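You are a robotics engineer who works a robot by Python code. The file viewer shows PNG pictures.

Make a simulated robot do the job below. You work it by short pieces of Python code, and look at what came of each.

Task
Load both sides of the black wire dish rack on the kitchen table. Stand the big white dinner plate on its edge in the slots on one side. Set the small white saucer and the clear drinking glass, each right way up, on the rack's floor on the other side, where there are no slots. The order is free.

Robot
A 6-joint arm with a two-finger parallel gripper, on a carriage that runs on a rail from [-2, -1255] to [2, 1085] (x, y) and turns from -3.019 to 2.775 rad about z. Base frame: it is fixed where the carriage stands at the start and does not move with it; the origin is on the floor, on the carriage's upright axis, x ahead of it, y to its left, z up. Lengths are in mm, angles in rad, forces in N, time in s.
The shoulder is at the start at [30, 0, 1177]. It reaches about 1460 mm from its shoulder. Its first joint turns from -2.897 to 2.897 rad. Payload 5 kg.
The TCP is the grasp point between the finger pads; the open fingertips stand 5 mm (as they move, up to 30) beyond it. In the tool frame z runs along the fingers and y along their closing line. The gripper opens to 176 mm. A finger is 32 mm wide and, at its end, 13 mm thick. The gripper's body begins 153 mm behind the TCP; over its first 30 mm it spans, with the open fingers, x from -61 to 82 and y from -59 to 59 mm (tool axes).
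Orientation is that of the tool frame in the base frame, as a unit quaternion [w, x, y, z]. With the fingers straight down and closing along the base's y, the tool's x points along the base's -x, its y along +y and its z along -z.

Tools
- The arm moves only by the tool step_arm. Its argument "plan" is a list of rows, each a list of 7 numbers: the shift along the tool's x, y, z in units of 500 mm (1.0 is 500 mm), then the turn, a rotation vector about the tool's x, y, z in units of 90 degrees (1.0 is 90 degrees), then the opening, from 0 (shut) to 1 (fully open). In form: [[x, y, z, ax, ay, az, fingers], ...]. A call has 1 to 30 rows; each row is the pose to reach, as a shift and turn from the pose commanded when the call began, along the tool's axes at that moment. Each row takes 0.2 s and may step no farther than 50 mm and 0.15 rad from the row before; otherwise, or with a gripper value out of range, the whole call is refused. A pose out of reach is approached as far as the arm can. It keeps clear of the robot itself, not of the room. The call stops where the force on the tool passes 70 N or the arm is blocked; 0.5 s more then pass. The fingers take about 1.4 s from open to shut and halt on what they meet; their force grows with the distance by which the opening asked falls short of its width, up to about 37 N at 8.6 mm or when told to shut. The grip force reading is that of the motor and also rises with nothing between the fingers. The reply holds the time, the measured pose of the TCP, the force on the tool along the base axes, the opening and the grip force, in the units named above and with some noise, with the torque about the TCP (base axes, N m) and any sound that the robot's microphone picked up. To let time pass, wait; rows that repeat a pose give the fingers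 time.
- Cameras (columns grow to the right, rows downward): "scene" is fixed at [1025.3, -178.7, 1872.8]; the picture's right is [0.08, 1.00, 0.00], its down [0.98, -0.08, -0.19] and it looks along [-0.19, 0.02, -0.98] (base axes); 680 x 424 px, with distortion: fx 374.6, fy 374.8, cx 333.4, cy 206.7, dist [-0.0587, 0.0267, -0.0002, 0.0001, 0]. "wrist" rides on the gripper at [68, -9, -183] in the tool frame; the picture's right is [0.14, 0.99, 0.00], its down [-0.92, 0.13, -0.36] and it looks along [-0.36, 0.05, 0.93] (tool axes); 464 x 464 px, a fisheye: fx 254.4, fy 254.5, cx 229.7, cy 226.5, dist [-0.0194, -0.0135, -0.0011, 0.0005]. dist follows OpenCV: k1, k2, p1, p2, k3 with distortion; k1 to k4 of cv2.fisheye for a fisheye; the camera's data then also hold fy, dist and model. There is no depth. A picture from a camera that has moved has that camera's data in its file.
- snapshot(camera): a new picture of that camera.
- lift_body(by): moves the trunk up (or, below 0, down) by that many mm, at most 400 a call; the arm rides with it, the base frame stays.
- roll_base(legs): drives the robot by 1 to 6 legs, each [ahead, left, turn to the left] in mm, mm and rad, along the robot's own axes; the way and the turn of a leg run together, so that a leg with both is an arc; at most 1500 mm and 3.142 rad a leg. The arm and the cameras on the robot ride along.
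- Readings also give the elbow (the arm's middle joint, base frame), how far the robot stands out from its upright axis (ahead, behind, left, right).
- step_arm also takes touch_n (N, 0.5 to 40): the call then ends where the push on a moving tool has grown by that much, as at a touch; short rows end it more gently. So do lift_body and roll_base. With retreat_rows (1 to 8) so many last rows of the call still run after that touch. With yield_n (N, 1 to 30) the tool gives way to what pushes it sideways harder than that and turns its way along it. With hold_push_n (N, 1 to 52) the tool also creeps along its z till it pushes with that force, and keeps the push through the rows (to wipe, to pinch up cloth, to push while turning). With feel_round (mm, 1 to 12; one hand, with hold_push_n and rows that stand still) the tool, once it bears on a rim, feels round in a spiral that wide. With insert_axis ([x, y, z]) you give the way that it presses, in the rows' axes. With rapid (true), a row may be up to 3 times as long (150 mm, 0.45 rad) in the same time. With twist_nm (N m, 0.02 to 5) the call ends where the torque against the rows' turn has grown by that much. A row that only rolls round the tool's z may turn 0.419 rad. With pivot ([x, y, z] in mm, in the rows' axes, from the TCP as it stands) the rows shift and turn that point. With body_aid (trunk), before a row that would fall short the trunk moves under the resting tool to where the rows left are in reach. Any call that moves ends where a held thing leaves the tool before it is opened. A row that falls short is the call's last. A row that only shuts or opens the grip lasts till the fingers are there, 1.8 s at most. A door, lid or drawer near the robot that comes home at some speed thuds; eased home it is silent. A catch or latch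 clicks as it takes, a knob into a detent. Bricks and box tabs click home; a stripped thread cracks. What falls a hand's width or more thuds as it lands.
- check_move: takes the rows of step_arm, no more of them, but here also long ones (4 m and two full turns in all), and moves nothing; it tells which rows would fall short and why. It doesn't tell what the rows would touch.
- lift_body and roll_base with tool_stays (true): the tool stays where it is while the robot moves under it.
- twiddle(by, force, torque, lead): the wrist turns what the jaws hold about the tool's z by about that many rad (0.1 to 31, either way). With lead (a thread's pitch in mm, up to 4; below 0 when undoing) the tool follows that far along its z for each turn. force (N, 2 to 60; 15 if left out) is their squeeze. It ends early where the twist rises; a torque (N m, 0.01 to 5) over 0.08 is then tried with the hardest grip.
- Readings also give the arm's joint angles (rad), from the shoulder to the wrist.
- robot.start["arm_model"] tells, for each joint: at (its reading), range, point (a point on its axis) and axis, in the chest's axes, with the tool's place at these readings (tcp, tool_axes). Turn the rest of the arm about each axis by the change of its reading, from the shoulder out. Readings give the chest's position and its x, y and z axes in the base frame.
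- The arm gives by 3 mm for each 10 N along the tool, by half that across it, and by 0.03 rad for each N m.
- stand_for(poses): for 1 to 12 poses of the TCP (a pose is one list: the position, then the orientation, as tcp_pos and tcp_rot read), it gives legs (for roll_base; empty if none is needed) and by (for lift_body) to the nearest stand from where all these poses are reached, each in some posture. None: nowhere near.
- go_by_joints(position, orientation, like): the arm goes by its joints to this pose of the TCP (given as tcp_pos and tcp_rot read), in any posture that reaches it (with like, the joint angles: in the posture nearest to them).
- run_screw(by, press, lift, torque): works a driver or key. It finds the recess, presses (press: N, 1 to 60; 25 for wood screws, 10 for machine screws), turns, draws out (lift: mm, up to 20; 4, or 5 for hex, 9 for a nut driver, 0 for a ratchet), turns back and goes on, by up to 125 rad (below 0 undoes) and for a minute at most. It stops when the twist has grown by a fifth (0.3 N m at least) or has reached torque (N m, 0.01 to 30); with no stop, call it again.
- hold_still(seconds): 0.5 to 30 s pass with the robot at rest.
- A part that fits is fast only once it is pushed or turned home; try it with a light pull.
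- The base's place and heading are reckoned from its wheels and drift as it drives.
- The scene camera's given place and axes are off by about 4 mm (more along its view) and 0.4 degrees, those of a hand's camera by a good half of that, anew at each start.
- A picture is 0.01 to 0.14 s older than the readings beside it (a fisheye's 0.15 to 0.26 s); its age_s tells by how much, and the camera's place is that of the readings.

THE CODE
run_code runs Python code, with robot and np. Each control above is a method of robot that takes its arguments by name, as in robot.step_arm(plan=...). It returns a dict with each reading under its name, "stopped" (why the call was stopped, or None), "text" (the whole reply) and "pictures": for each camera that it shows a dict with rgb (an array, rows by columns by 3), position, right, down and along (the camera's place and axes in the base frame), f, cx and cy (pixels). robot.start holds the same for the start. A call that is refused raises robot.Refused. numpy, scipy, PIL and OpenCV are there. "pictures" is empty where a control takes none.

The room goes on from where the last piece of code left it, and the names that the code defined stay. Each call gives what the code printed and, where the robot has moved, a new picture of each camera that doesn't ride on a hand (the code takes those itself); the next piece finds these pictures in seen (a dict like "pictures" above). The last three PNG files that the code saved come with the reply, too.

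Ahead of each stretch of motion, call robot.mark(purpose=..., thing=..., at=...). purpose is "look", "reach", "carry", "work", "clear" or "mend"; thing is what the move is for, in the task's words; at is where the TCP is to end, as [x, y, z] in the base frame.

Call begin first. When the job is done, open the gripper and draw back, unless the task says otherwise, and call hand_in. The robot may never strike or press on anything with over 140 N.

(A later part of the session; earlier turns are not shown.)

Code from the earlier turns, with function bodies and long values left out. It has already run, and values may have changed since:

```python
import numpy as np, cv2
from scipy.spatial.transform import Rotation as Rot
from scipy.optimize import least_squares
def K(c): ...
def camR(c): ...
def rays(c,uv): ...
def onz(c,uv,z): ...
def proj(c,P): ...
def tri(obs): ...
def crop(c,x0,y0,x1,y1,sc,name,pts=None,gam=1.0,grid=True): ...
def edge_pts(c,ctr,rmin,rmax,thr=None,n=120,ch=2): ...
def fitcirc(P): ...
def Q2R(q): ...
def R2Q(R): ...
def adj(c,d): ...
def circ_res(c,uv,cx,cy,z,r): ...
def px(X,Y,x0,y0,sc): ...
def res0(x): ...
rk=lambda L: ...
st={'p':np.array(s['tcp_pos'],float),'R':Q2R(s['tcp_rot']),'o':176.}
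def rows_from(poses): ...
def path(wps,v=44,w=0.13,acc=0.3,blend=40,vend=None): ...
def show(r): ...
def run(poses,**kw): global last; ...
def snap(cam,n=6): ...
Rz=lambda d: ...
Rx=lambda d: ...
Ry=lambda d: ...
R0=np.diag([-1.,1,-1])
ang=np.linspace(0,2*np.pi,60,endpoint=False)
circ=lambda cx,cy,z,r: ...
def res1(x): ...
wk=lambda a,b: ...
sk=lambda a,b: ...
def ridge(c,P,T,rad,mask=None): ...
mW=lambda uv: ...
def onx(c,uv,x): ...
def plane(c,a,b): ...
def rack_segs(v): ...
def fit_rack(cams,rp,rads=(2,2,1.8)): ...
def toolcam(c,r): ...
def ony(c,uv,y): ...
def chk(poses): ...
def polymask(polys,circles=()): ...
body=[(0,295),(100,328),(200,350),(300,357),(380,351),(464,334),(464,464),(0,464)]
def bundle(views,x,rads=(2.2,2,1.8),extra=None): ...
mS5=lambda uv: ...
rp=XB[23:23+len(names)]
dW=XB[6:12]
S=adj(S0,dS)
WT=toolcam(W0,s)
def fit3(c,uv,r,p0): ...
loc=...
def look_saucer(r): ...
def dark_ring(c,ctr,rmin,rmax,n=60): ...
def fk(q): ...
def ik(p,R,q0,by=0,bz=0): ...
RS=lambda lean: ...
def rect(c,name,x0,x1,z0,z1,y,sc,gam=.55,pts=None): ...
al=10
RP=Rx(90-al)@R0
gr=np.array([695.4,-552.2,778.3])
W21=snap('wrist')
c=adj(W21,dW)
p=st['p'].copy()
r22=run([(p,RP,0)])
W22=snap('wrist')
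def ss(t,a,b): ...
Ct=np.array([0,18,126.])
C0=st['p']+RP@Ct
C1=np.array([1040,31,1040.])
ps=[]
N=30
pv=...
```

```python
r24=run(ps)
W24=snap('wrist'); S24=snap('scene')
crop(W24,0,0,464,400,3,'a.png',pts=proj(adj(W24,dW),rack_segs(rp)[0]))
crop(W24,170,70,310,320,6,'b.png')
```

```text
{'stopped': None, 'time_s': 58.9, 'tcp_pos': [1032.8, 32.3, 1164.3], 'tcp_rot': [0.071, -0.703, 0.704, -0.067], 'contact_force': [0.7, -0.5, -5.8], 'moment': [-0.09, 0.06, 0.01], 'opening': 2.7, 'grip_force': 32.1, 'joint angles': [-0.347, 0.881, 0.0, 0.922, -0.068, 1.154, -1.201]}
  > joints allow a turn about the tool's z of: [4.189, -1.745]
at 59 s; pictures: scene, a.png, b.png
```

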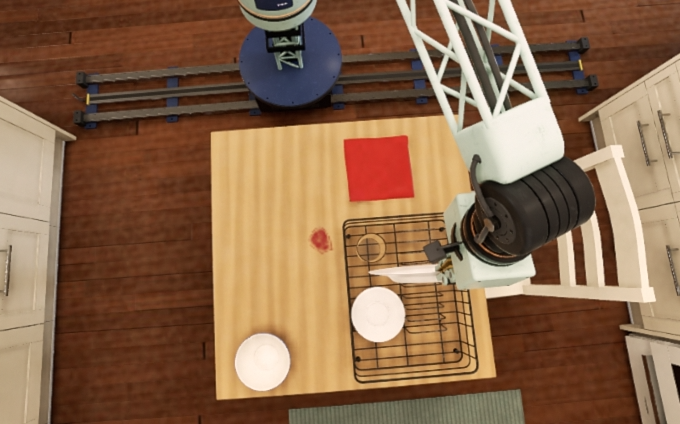

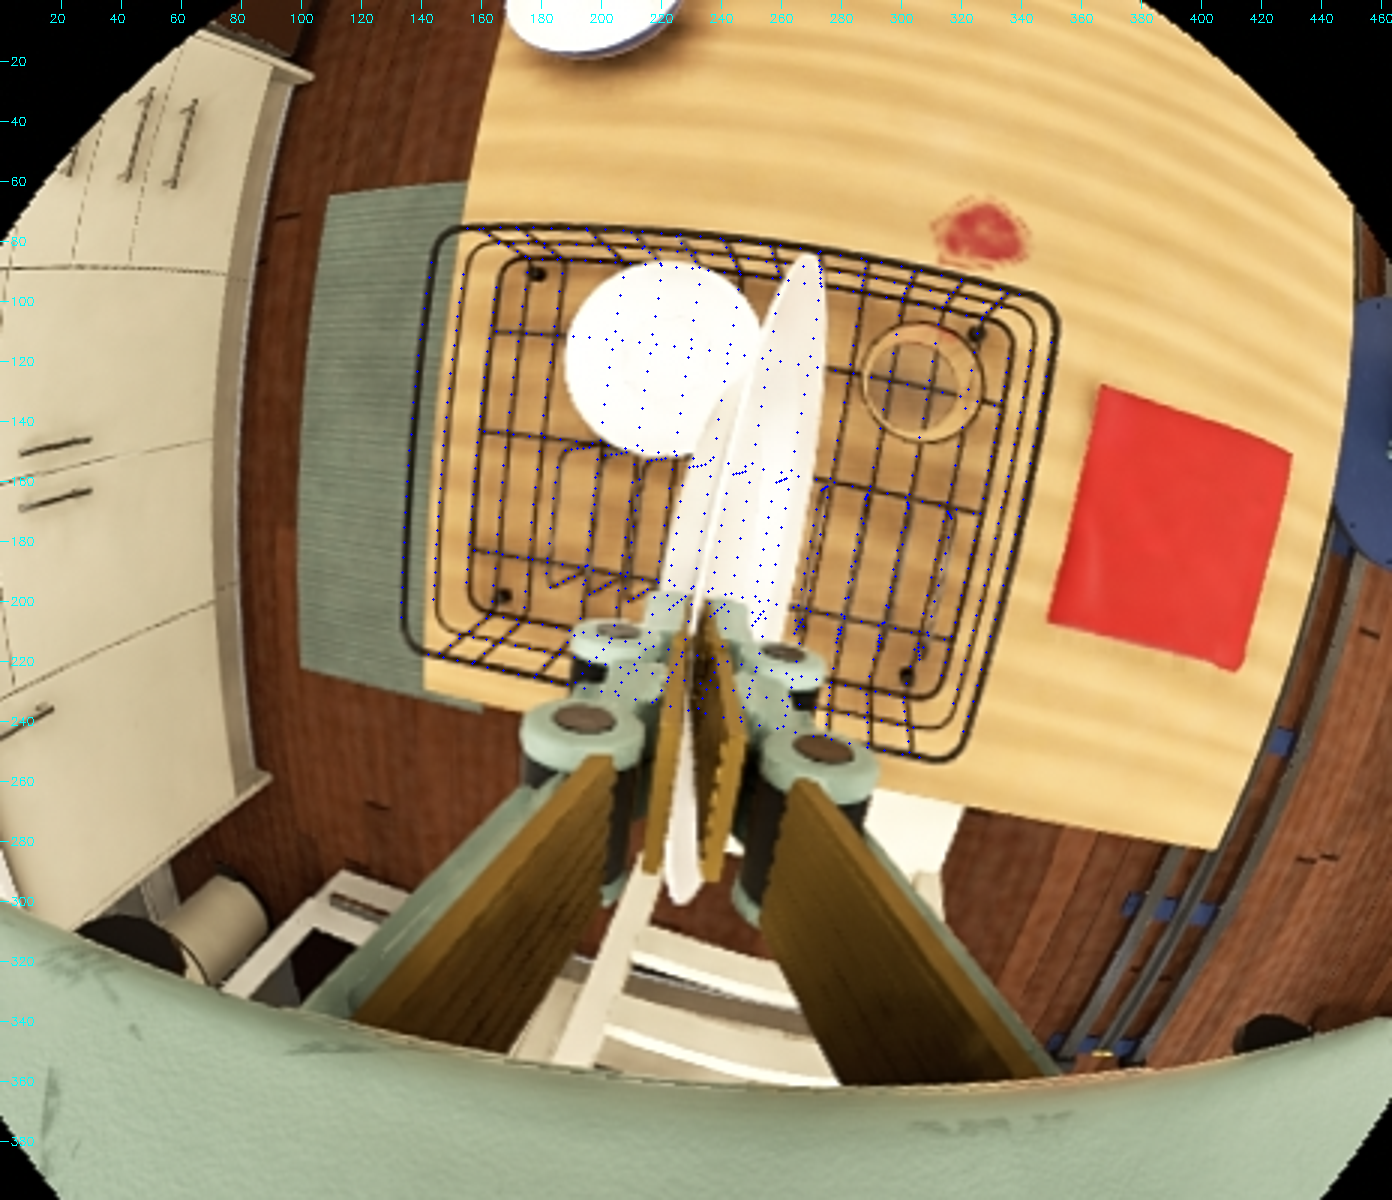

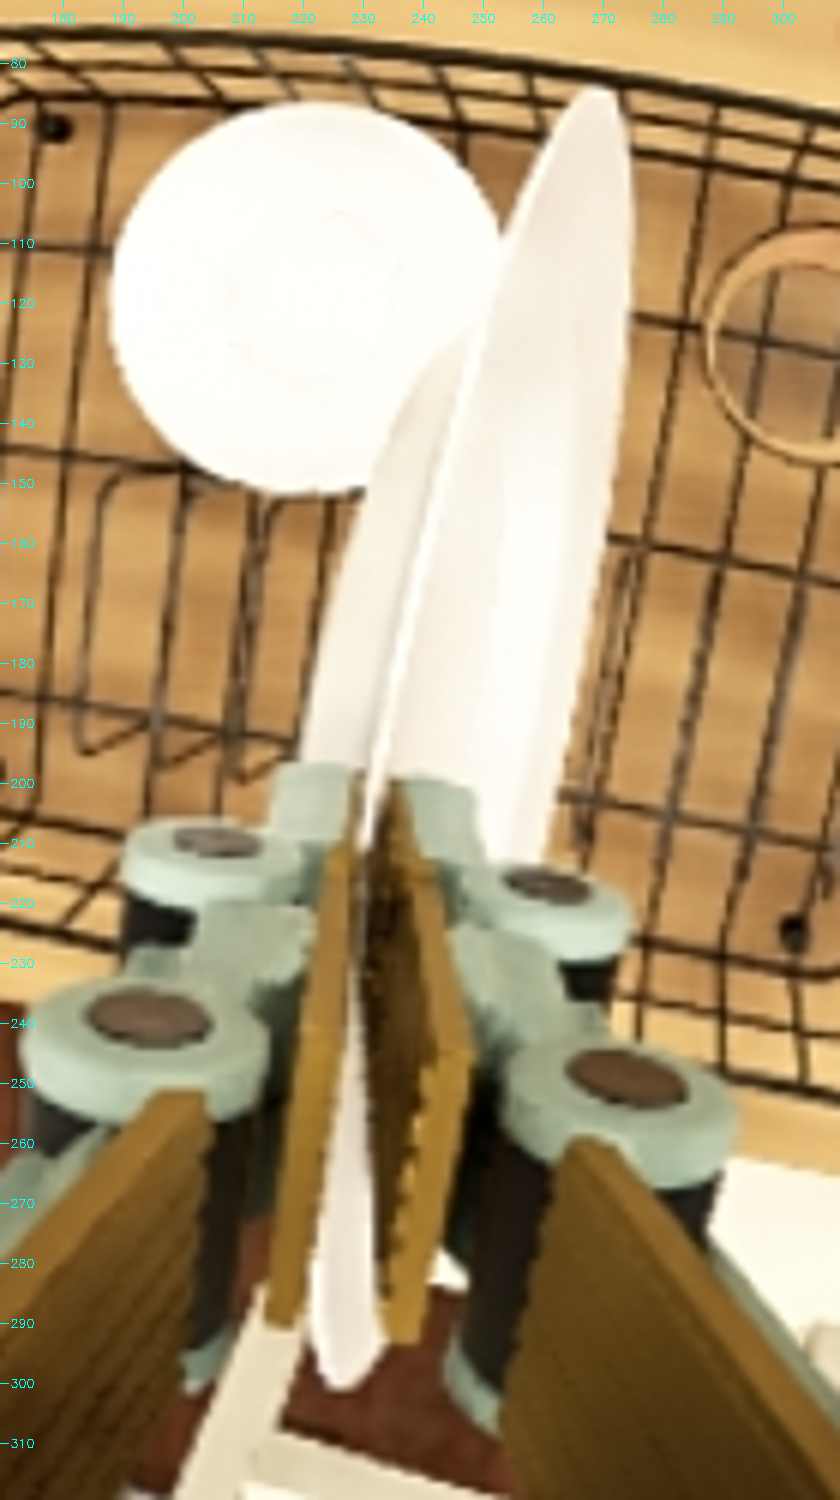

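```python
mP=polymask([body,[(266,80),(280,100),(268,210),(298,250),(360,370),(90,350),(168,235),(188,205),(214,192),(226,150),(250,110)]],[((221,119),(38,37)),((307,127),(24,24))])
c24=loc(W24,mP,1.2)
rimuv=np.array([px(a,b,170,70,6) for a,b in [(598,89),(622,125),(633,200),(632,300),(622,420),(606,540),(588,650),(562,790),(550,860),(570,130),(542,190),(507,275),(471,390),(441,510),(413,630),(386,760),(340,1389),(378,1355)]])
A=np.linspace(0,2*np.pi,1440,endpoint=False)
def plateR(x): return Rot.from_rotvec([-np.radians(x[3]),0,np.radians(x[4])]).as_matrix()
def prim(x,r=134.6,d=0): return x[:3]+np.c_[r*np.cos(A),0*A-d,r*np.sin(A)]@plateR(x).T
def dist_curve(uv,cv):
    i=np.linalg.norm(uv[:,None]-cv[None],axis=2).argmin(1); t=cv[(i+1)%len(cv)]-cv[i-1]; t/=np.linalg.norm(t,axis=1,keepdims=True); e=uv-cv[i]; return e[:,0]*t[:,1]-e[:,1]*t[:,0]
f=least_squares(lambda x:np.r_[dist_curve(rimuv,proj(WT,prim(x))),(x[2]-127)/4],[0,23,127,9,0.1]); PX=f.x; print(PX,f.fun)
backuv=np.array([px(a,b,170,70,6) for a,b in [(440,360),(405,400),(378,460),(352,540),(325,650),(301,758)]])
f=least_squares(lambda y:dist_curve(backuv[1:],proj(WT,prim(PX,*y))),[78,25]); print('foot r, depth',f.x,f.fun)
crop(W24,170,70,310,320,6,'a.png',pts=proj(WT,np.r_[prim(PX)[::12],prim(PX,*f.x)[::24]]))
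# tool pose in the rack model's frame
Rt=camR(c24)@camR(WT).T; pt=c24['position']-Rt@WT['position']; print(pt,r24['tcp_pos'],st['p'],np.degrees(Rot.from_matrix(Rt@st['R'].T).as_rotvec()))
rim=prim(PX)@Rt.T+pt; print('centre',Rt@PX[:3]+pt,'normal',Rt@plateR(PX)[:,1]*57.3,'bottom',rim[rim[:,2].argmin()])
crop(S24,355,245,465,305,12,'b.png',pts=proj(S,np.r_[rim[::12],(prim(PX,*f.x)@Rt.T+pt)[::24]]),gam=1.5)
```

```text
view offset [-0.55  0.03 -0.23 -0.04 -0.17  0.03] 490
[ -0.12  32.44 125.78  14.77   0.29] [ 0.85 -0.71 -0.28 -0.1  -0.02 -0.04 -0.01  0.23  0.8  -0.5  -0.65 -0.04  0.15 -0.05  0.    0.05  0.26 -0.54 -0.31]
foot r, depth [83.21 23.62] [-0.07  0.14  0.02 -0.26  0.16]
[1031.41   31.91 1164.23] [1032.8, 32.3, 1164.3] [1033.63   31.   1167.12] [ 0.34 -0.32 -0.01]
centre [1024.29   32.8  1034.53] normal [-57.2    0.28   3.45] bottom [1016.18   33.11  900.18]
at 59 s; pictures: a.png, b.png
```

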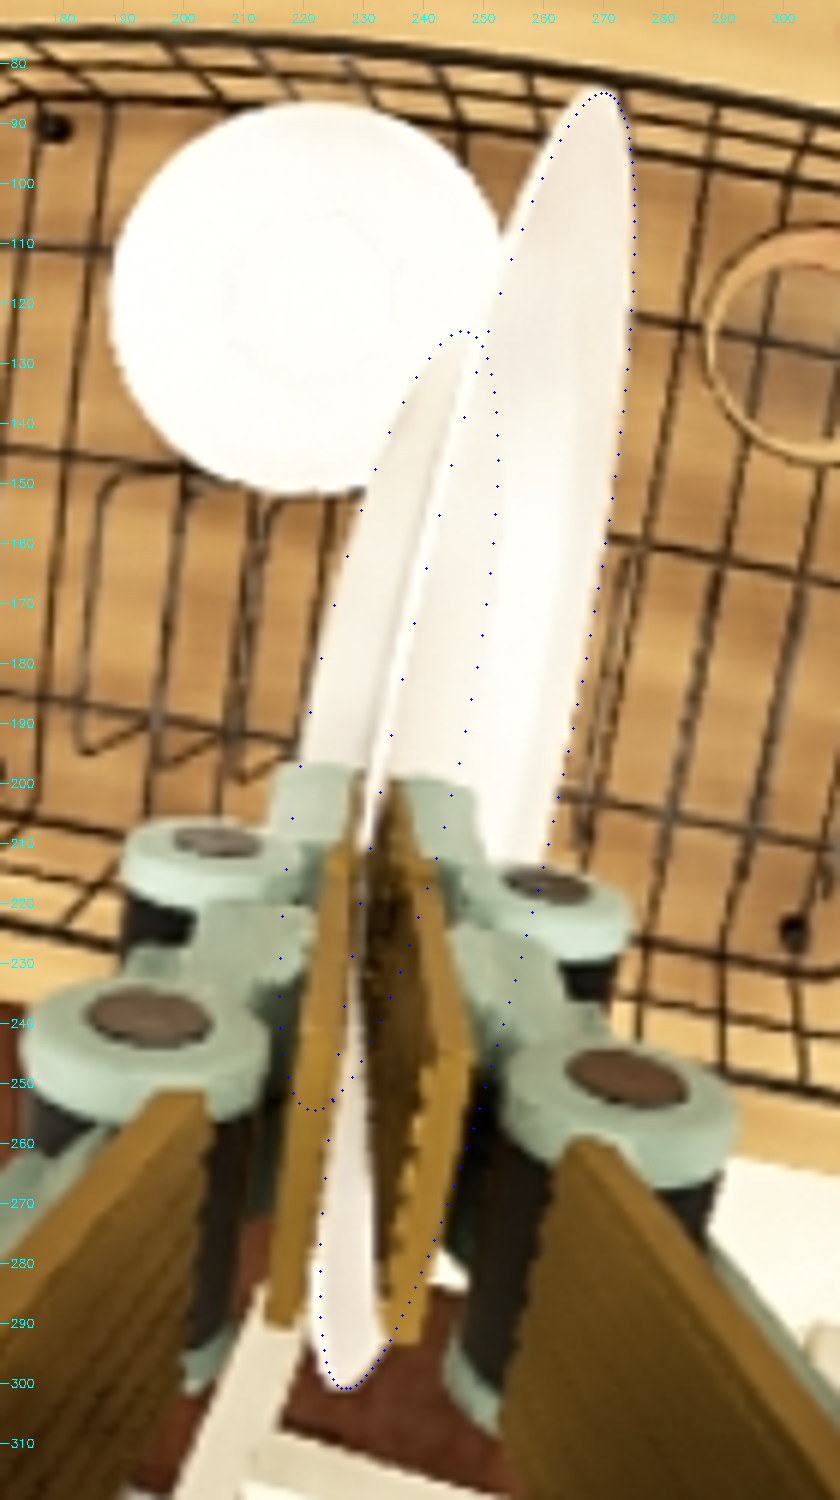

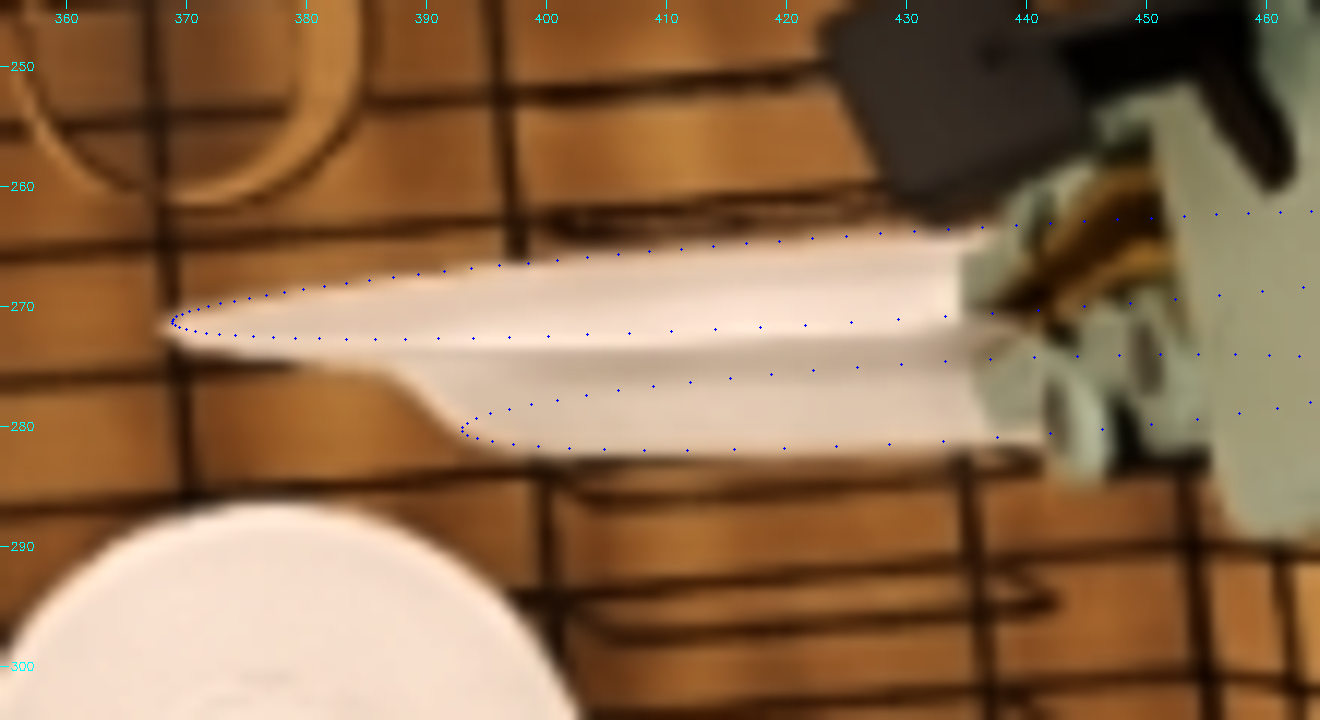

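```python
def plate_cmd(C,lean,ref):
    p0,R0c,pt,Rt,PX=ref
    n=Rt@plateR(PX)[:,1]; l0=np.degrees(np.arcsin(n[2])); D=Ry(lean-l0)
    return (p0+(np.array(C)-D@Rt@PX[:3])-pt,D@R0c,0)
ref=(st['p'].copy(),st['R'].copy(),pt,Rt,PX)
fin=plate_cmd([1043.5,31.5,905],1.5,ref); print(fin[0])
robot.mark(purpose='carry',thing='big white dinner plate',at=[float(v) for v in fin[0]])
ps=path([plate_cmd([1053,31.5,984],1.5,ref)],v=16,acc=.4)
def look_plate():
    W=snap('wrist'); c=loc(W,mP2,1.3)
    Rt=camR(c)@camR(WT).T; pt=c['position']-Rt@WT['position']
    rim=prim(PX)@Rt.T+pt; print('centre',Rt@PX[:3]+pt,'normal',Rt@plateR(PX)[:,1]*57.3,'bottom',rim[rim[:,2].argmin()])
    crop(W,130,60,370,320,5,'a.png',pts=np.r_[proj(WT,prim(PX)[::12])])
    Sx=snap('scene'); crop(Sx,345,235,485,315,10,'b.png',pts=proj(S,rim[::12]),gam=1.2)
    return W,pt,Rt
mP2=polymask([body,[(266,80),(280,100),(268,210),(298,250),(360,370),(90,350),(168,235),(188,205),(214,192),(226,150),(250,110)]],[((220,115),(48,45)),((322,125),(32,30))])
if chk(ps+[fin]):
    r25=run(ps); W25,pt,Rt=look_plate()
```

```text
[1048.41   29.7  1037.75]
every row is in reach
{'stopped': None, 'time_s': 60.6, 'tcp_pos': [1056.9, 31.0, 1112.9], 'tcp_rot': [0.079, -0.703, 0.703, -0.079], 'contact_force': [-0.6, 0.1, -6.0], 'moment': [0.04, 0.1, -0.02], 'opening': 2.7, 'grip_force': 31.5, 'joint angles': [-0.342, 0.932, 0.0, 0.927, -0.084, 1.073, -1.197]}
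  > joints allow a turn about the tool's z of: [4.189, -1.745]
view offset [-0.45  1.64 -0.76  0.05 -0.23 -0.12] 457
centre [1052.2    29.53  983.42] normal [-57.28   0.3    1.66] bottom [1048.3    29.62  848.88]
at 61 s; pictures: scene, a.png, b.png
```

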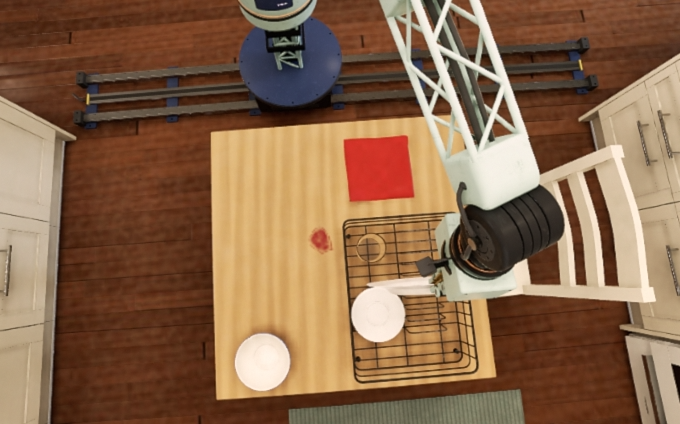

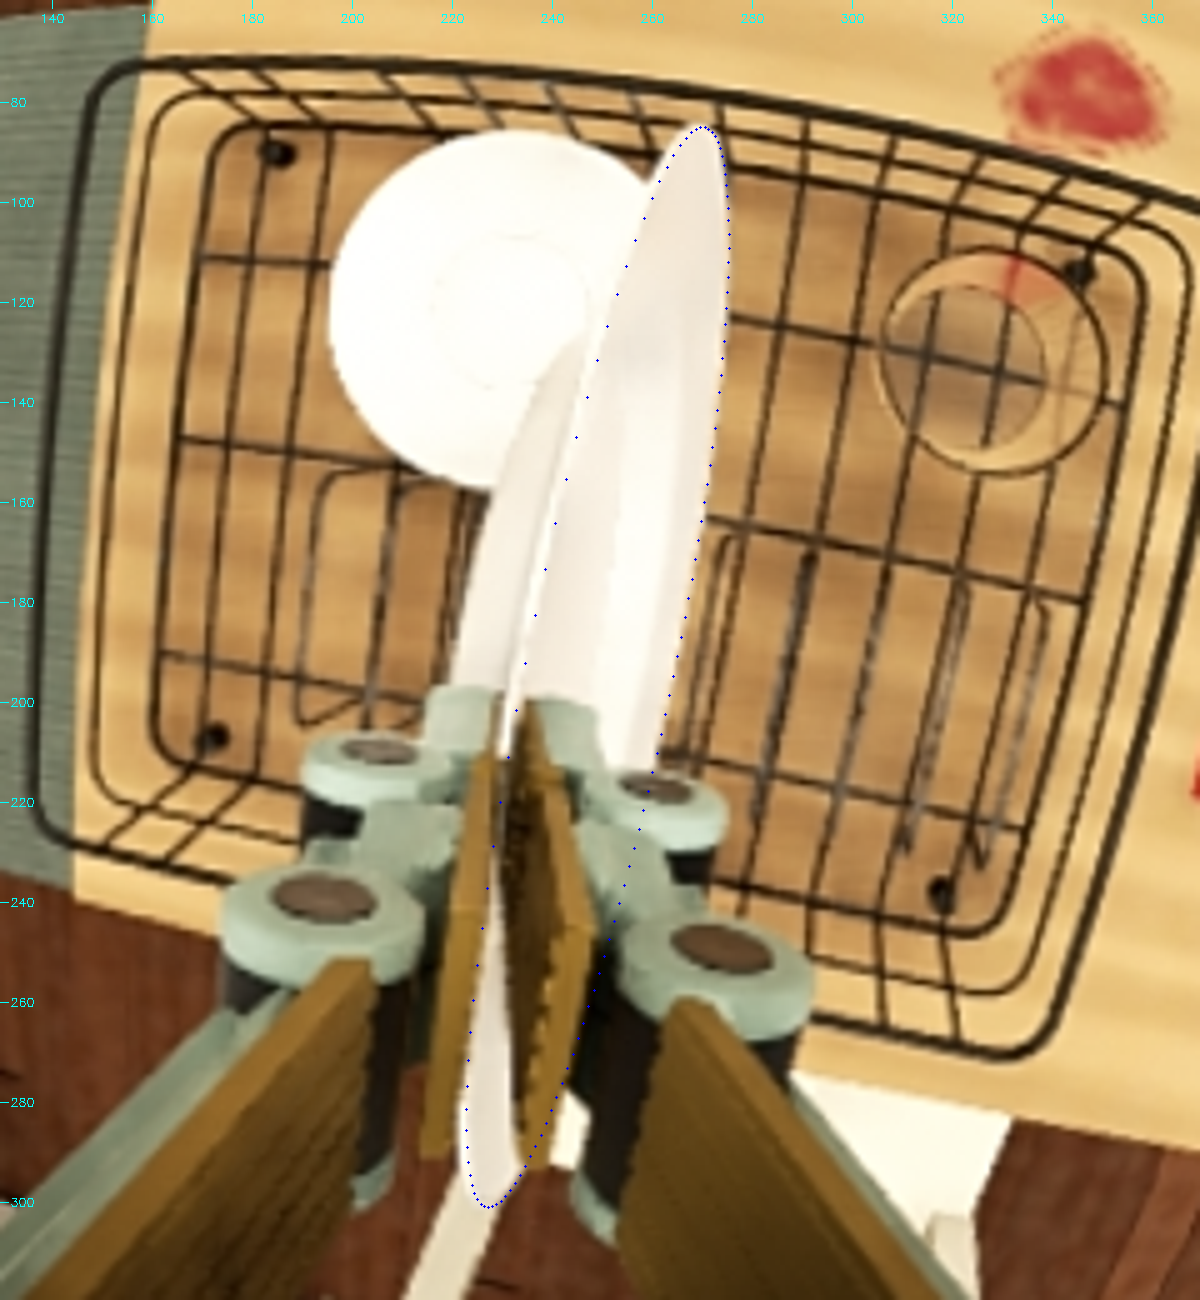

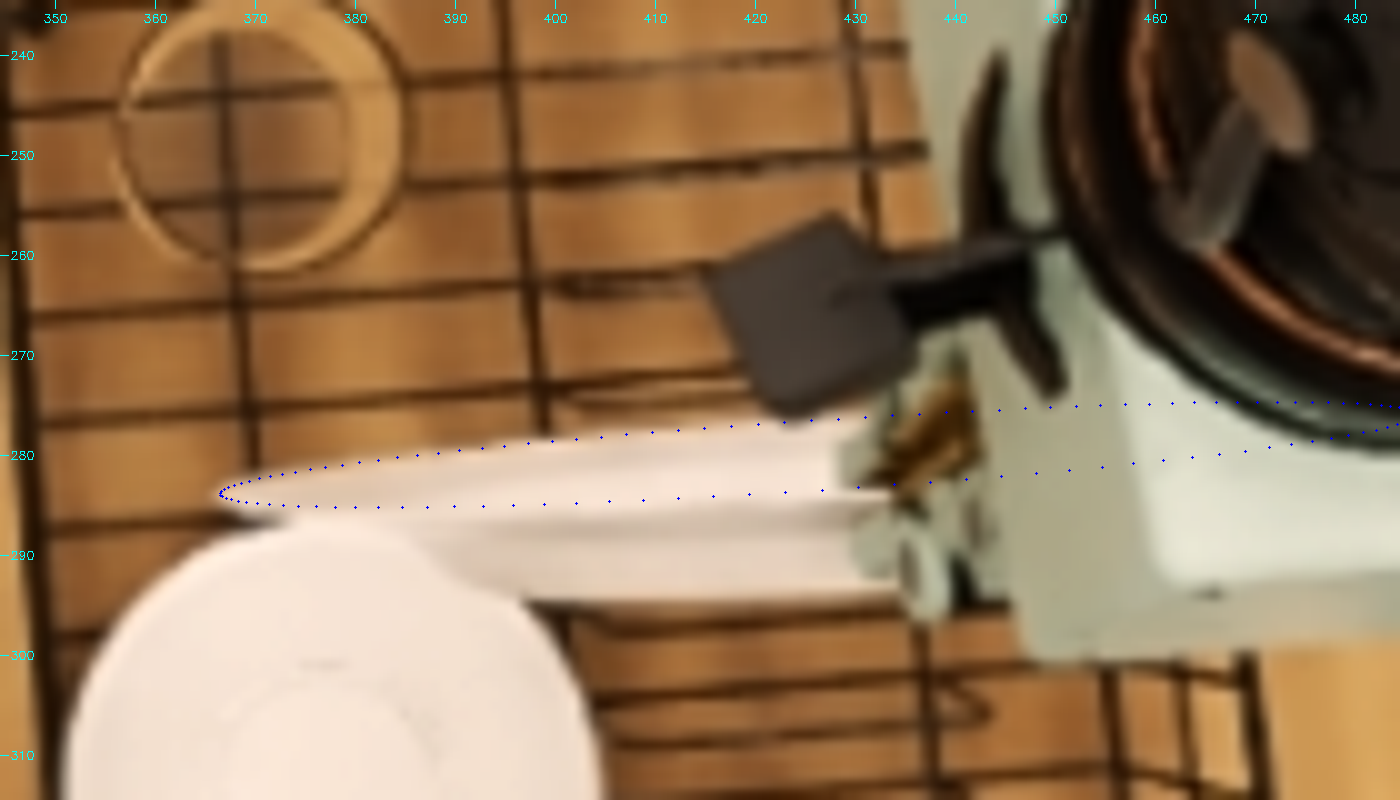

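```python
ref=(st['p'].copy(),st['R'].copy(),pt,Rt,PX)
ps=path([plate_cmd([1045,30.5,928],1.5,ref),plate_cmd([1042.8,30.5,905],1.5,ref),plate_cmd([1042.2,30.5,896],1.5,ref)],v=5,acc=1,blend=3)
r26=run(ps,touch_n=4); Rc=ps[-1][1]; W26,pt,Rt=look_plate()
```

```text
{'stopped': "stopped in row 18: the force on the tool changed by as much as was asked; the commanded pose now lies on the row's line, as far along as the tool got", 'time_s': 65.0, 'tcp_pos': [1048.9, 31.7, 1033.3], 'tcp_rot': [-0.078, 0.703, -0.703, 0.079], 'contact_force': [-0.9, 0.6, -4.7], 'moment': [-0.06, 0.19, 0.0], 'opening': 2.7, 'grip_force': 32.7, 'joint angles': [-0.346, 0.96, 0.0, 1.038, -0.094, 0.935, -1.178]}
  > joints allow a turn about the tool's z of: [4.189, -1.745]
  > stopped in row 18: the force on the tool changed by as much as was asked; the commanded pose now lies on the row's line, as far along as the tool got
view offset [ 1.77  0.05 -0.16  0.08 -0.24 -0.1 ] 493
centre [1042.37   29.9   903.45] normal [-57.27   0.29   1.79] bottom [1038.16   29.87  768.92]
at 65 s; pictures: scene, a.png, b.png
```

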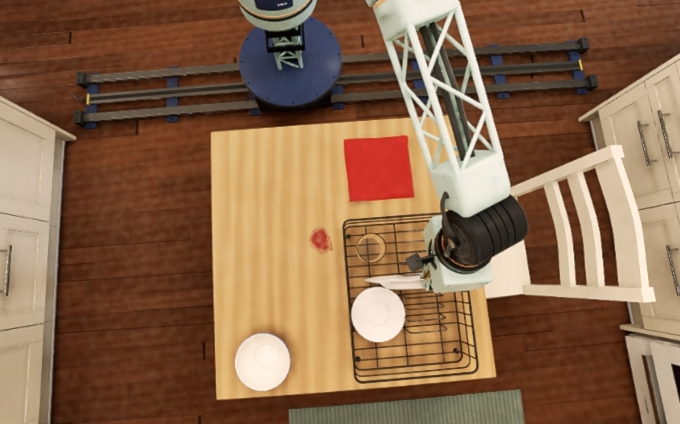

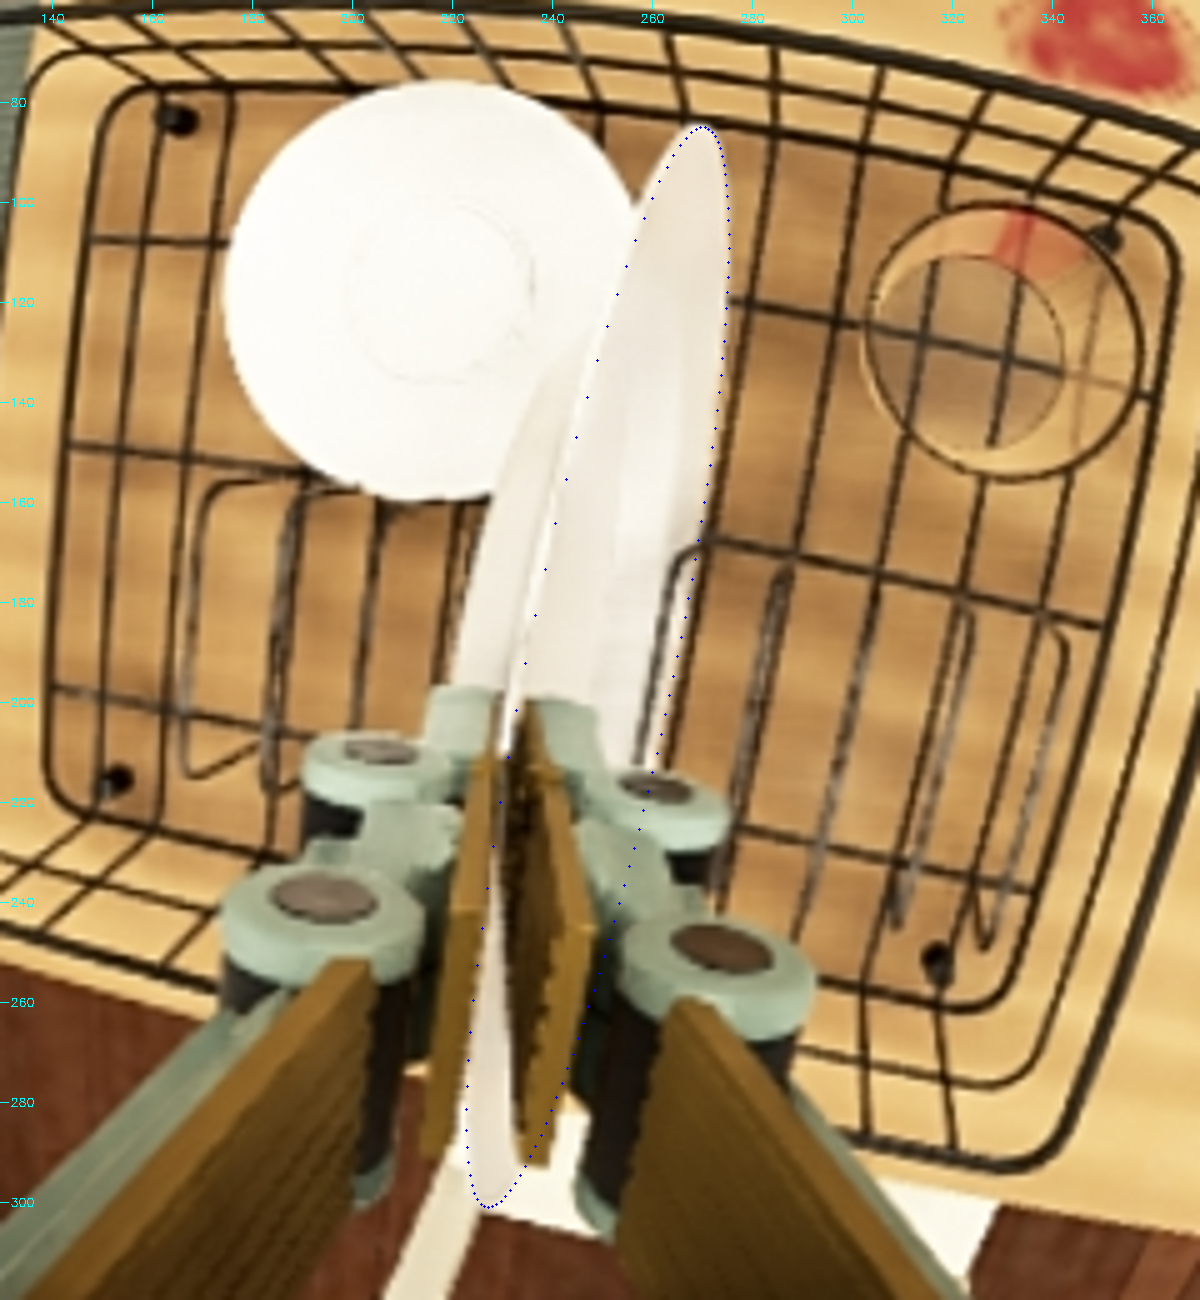

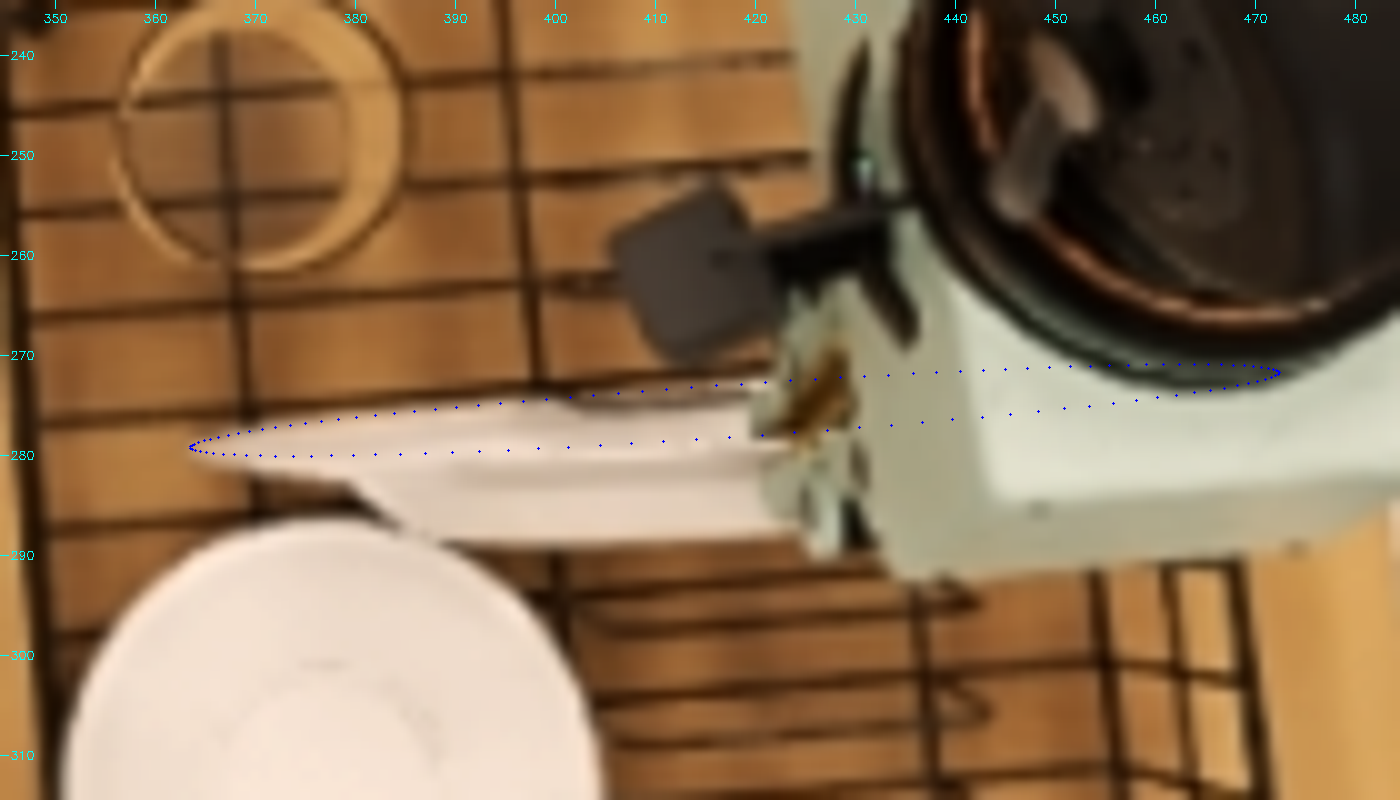

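```python
st['R']=Rc
ref=(st['p'].copy(),st['R'].copy(),pt,Rt,PX)
ln=5.0; Cc=np.array([1037.3+134.6*np.sin(np.radians(ln)),30.5,768.9-1.8+134.6*np.cos(np.radians(ln))])
tg=plate_cmd(Cc,ln,ref); print(tg[0])
robot.mark(purpose='carry',thing='big white dinner plate',at=[float(v) for v in tg[0]])
r27=run(path([tg],v=4,acc=.5)); W27,pt,Rt=look_plate()
```

```text
[1062.82   32.3  1030.65]
{'stopped': None, 'time_s': 66.5, 'tcp_pos': [1060.6, 35.1, 1033.4], 'tcp_rot': [-0.057, 0.706, -0.703, 0.062], 'contact_force': [-0.2, 0.0, 2.6], 'moment': [-0.19, 0.27, -0.01], 'opening': 2.7, 'grip_force': 31.8, 'joint angles': [-0.34, 1.019, 0.0, 0.902, -0.072, 1.063, -1.204]}
  > joints allow a turn about the tool's z of: [4.189, -1.745]
view offset [ 1.85 -0.4  -1.52 -0.02 -0.17  0.01] 501
centre [1048.23   32.09  903.27] normal [-57.1    0.14   4.8 ] bottom [1036.94   32.18  769.14]
at 66 s; pictures: scene, a.png, b.png
```

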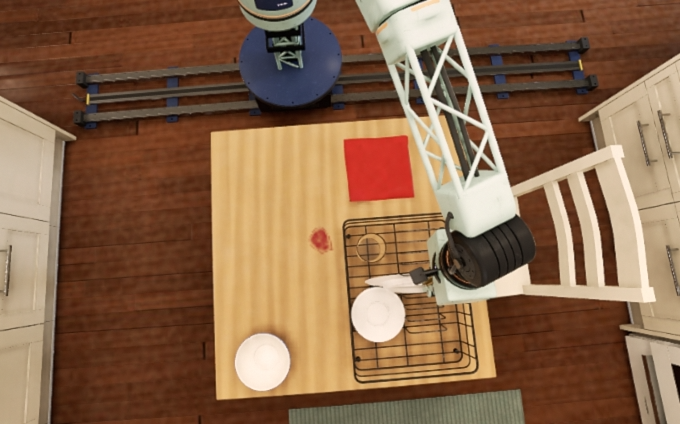

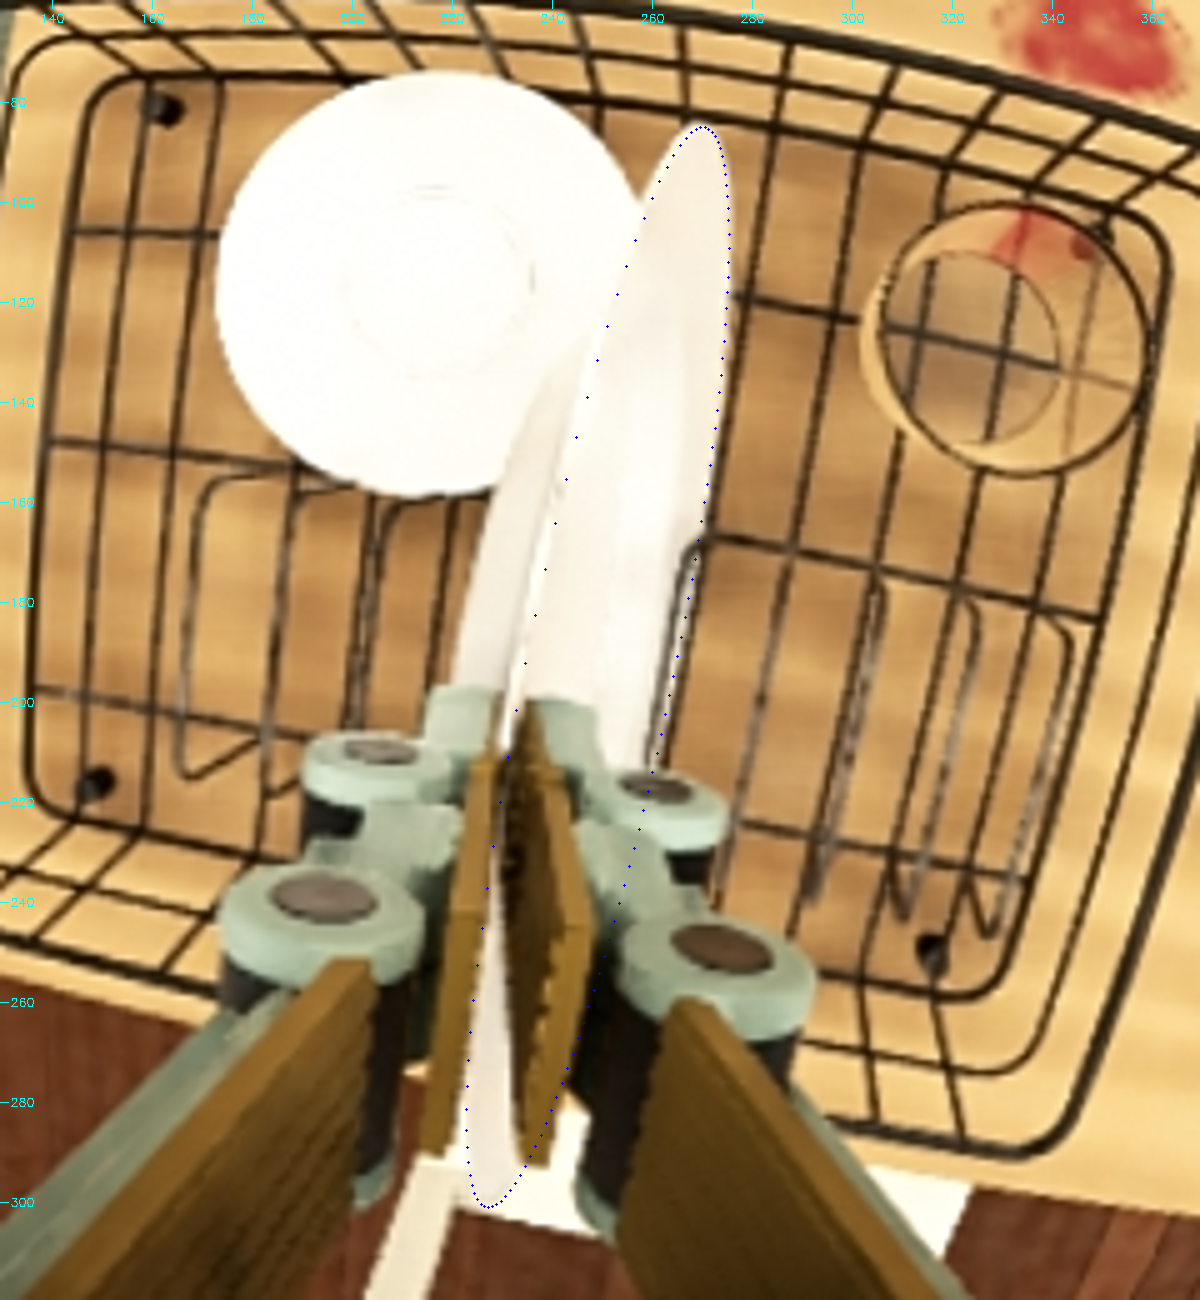

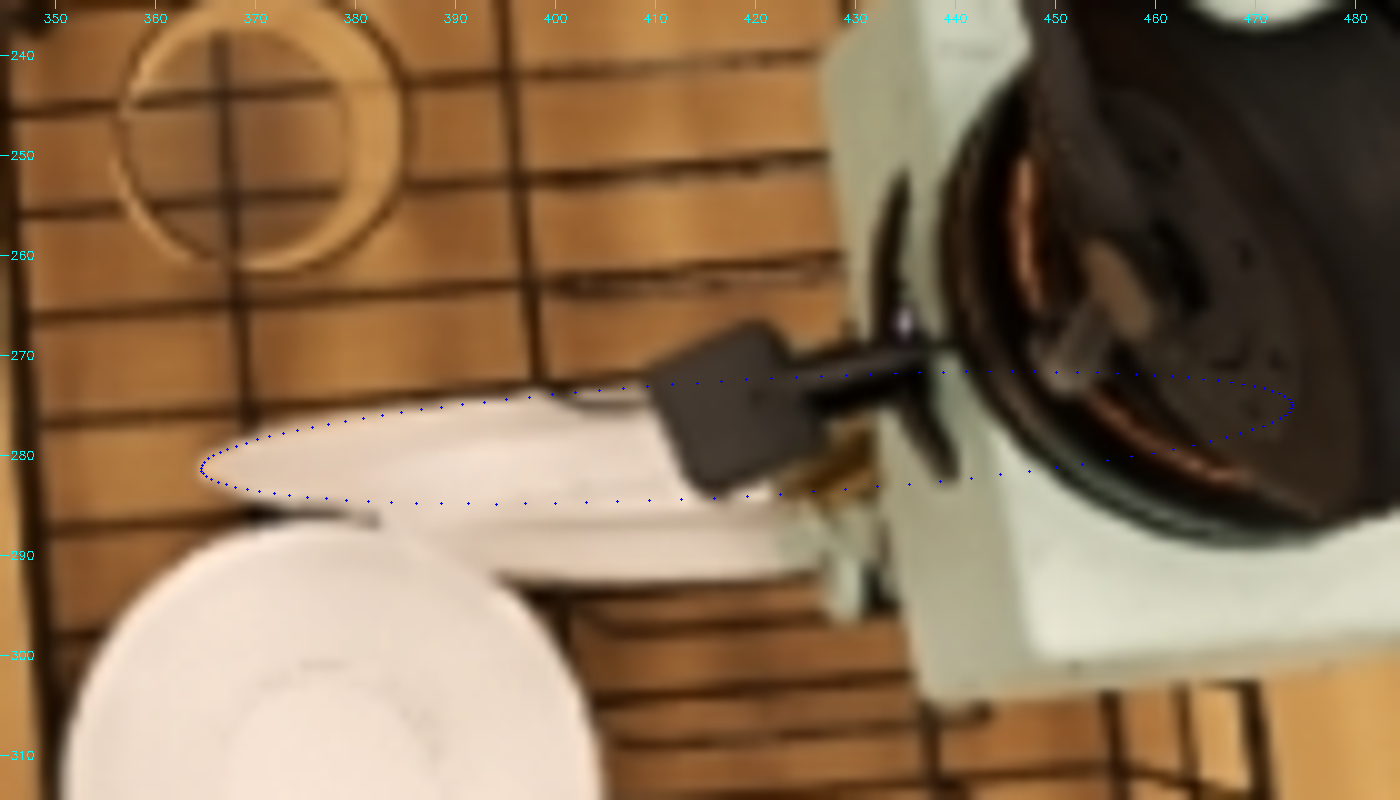

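```python
p=st['p'].copy(); R=st['R']
robot.mark(purpose='clear',thing='big white dinner plate',at=[900,-20,1170])
r28=run([(p+[0,0,1],R,10),(p+[0.5,0,2],R,18),(p+[1,0,2.5],R,28),(p+[2,0,3],R,42),(p+[3,0,3.5],R,60)])
W28=snap('wrist'); crop(W28,130,60,370,320,5,'a.png'); crop(snap('scene'),345,235,485,315,10,'b.png')
```

```text
{'stopped': None, 'time_s': 67.8, 'tcp_pos': [1063.1, 32.7, 1033.5], 'tcp_rot': [-0.062, 0.706, -0.703, 0.062], 'contact_force': [-0.2, -0.6, -0.2], 'moment': [0.04, 0.01, 0.01], 'opening': 60.5, 'grip_force': 0.0, 'joint angles': [-0.337, 1.019, 0.0, 0.899, -0.068, 1.059, -1.21]}
  > joints allow a turn about the tool's z of: [4.189, -1.745]
at 68 s; pictures: scene, a.png, b.png
```

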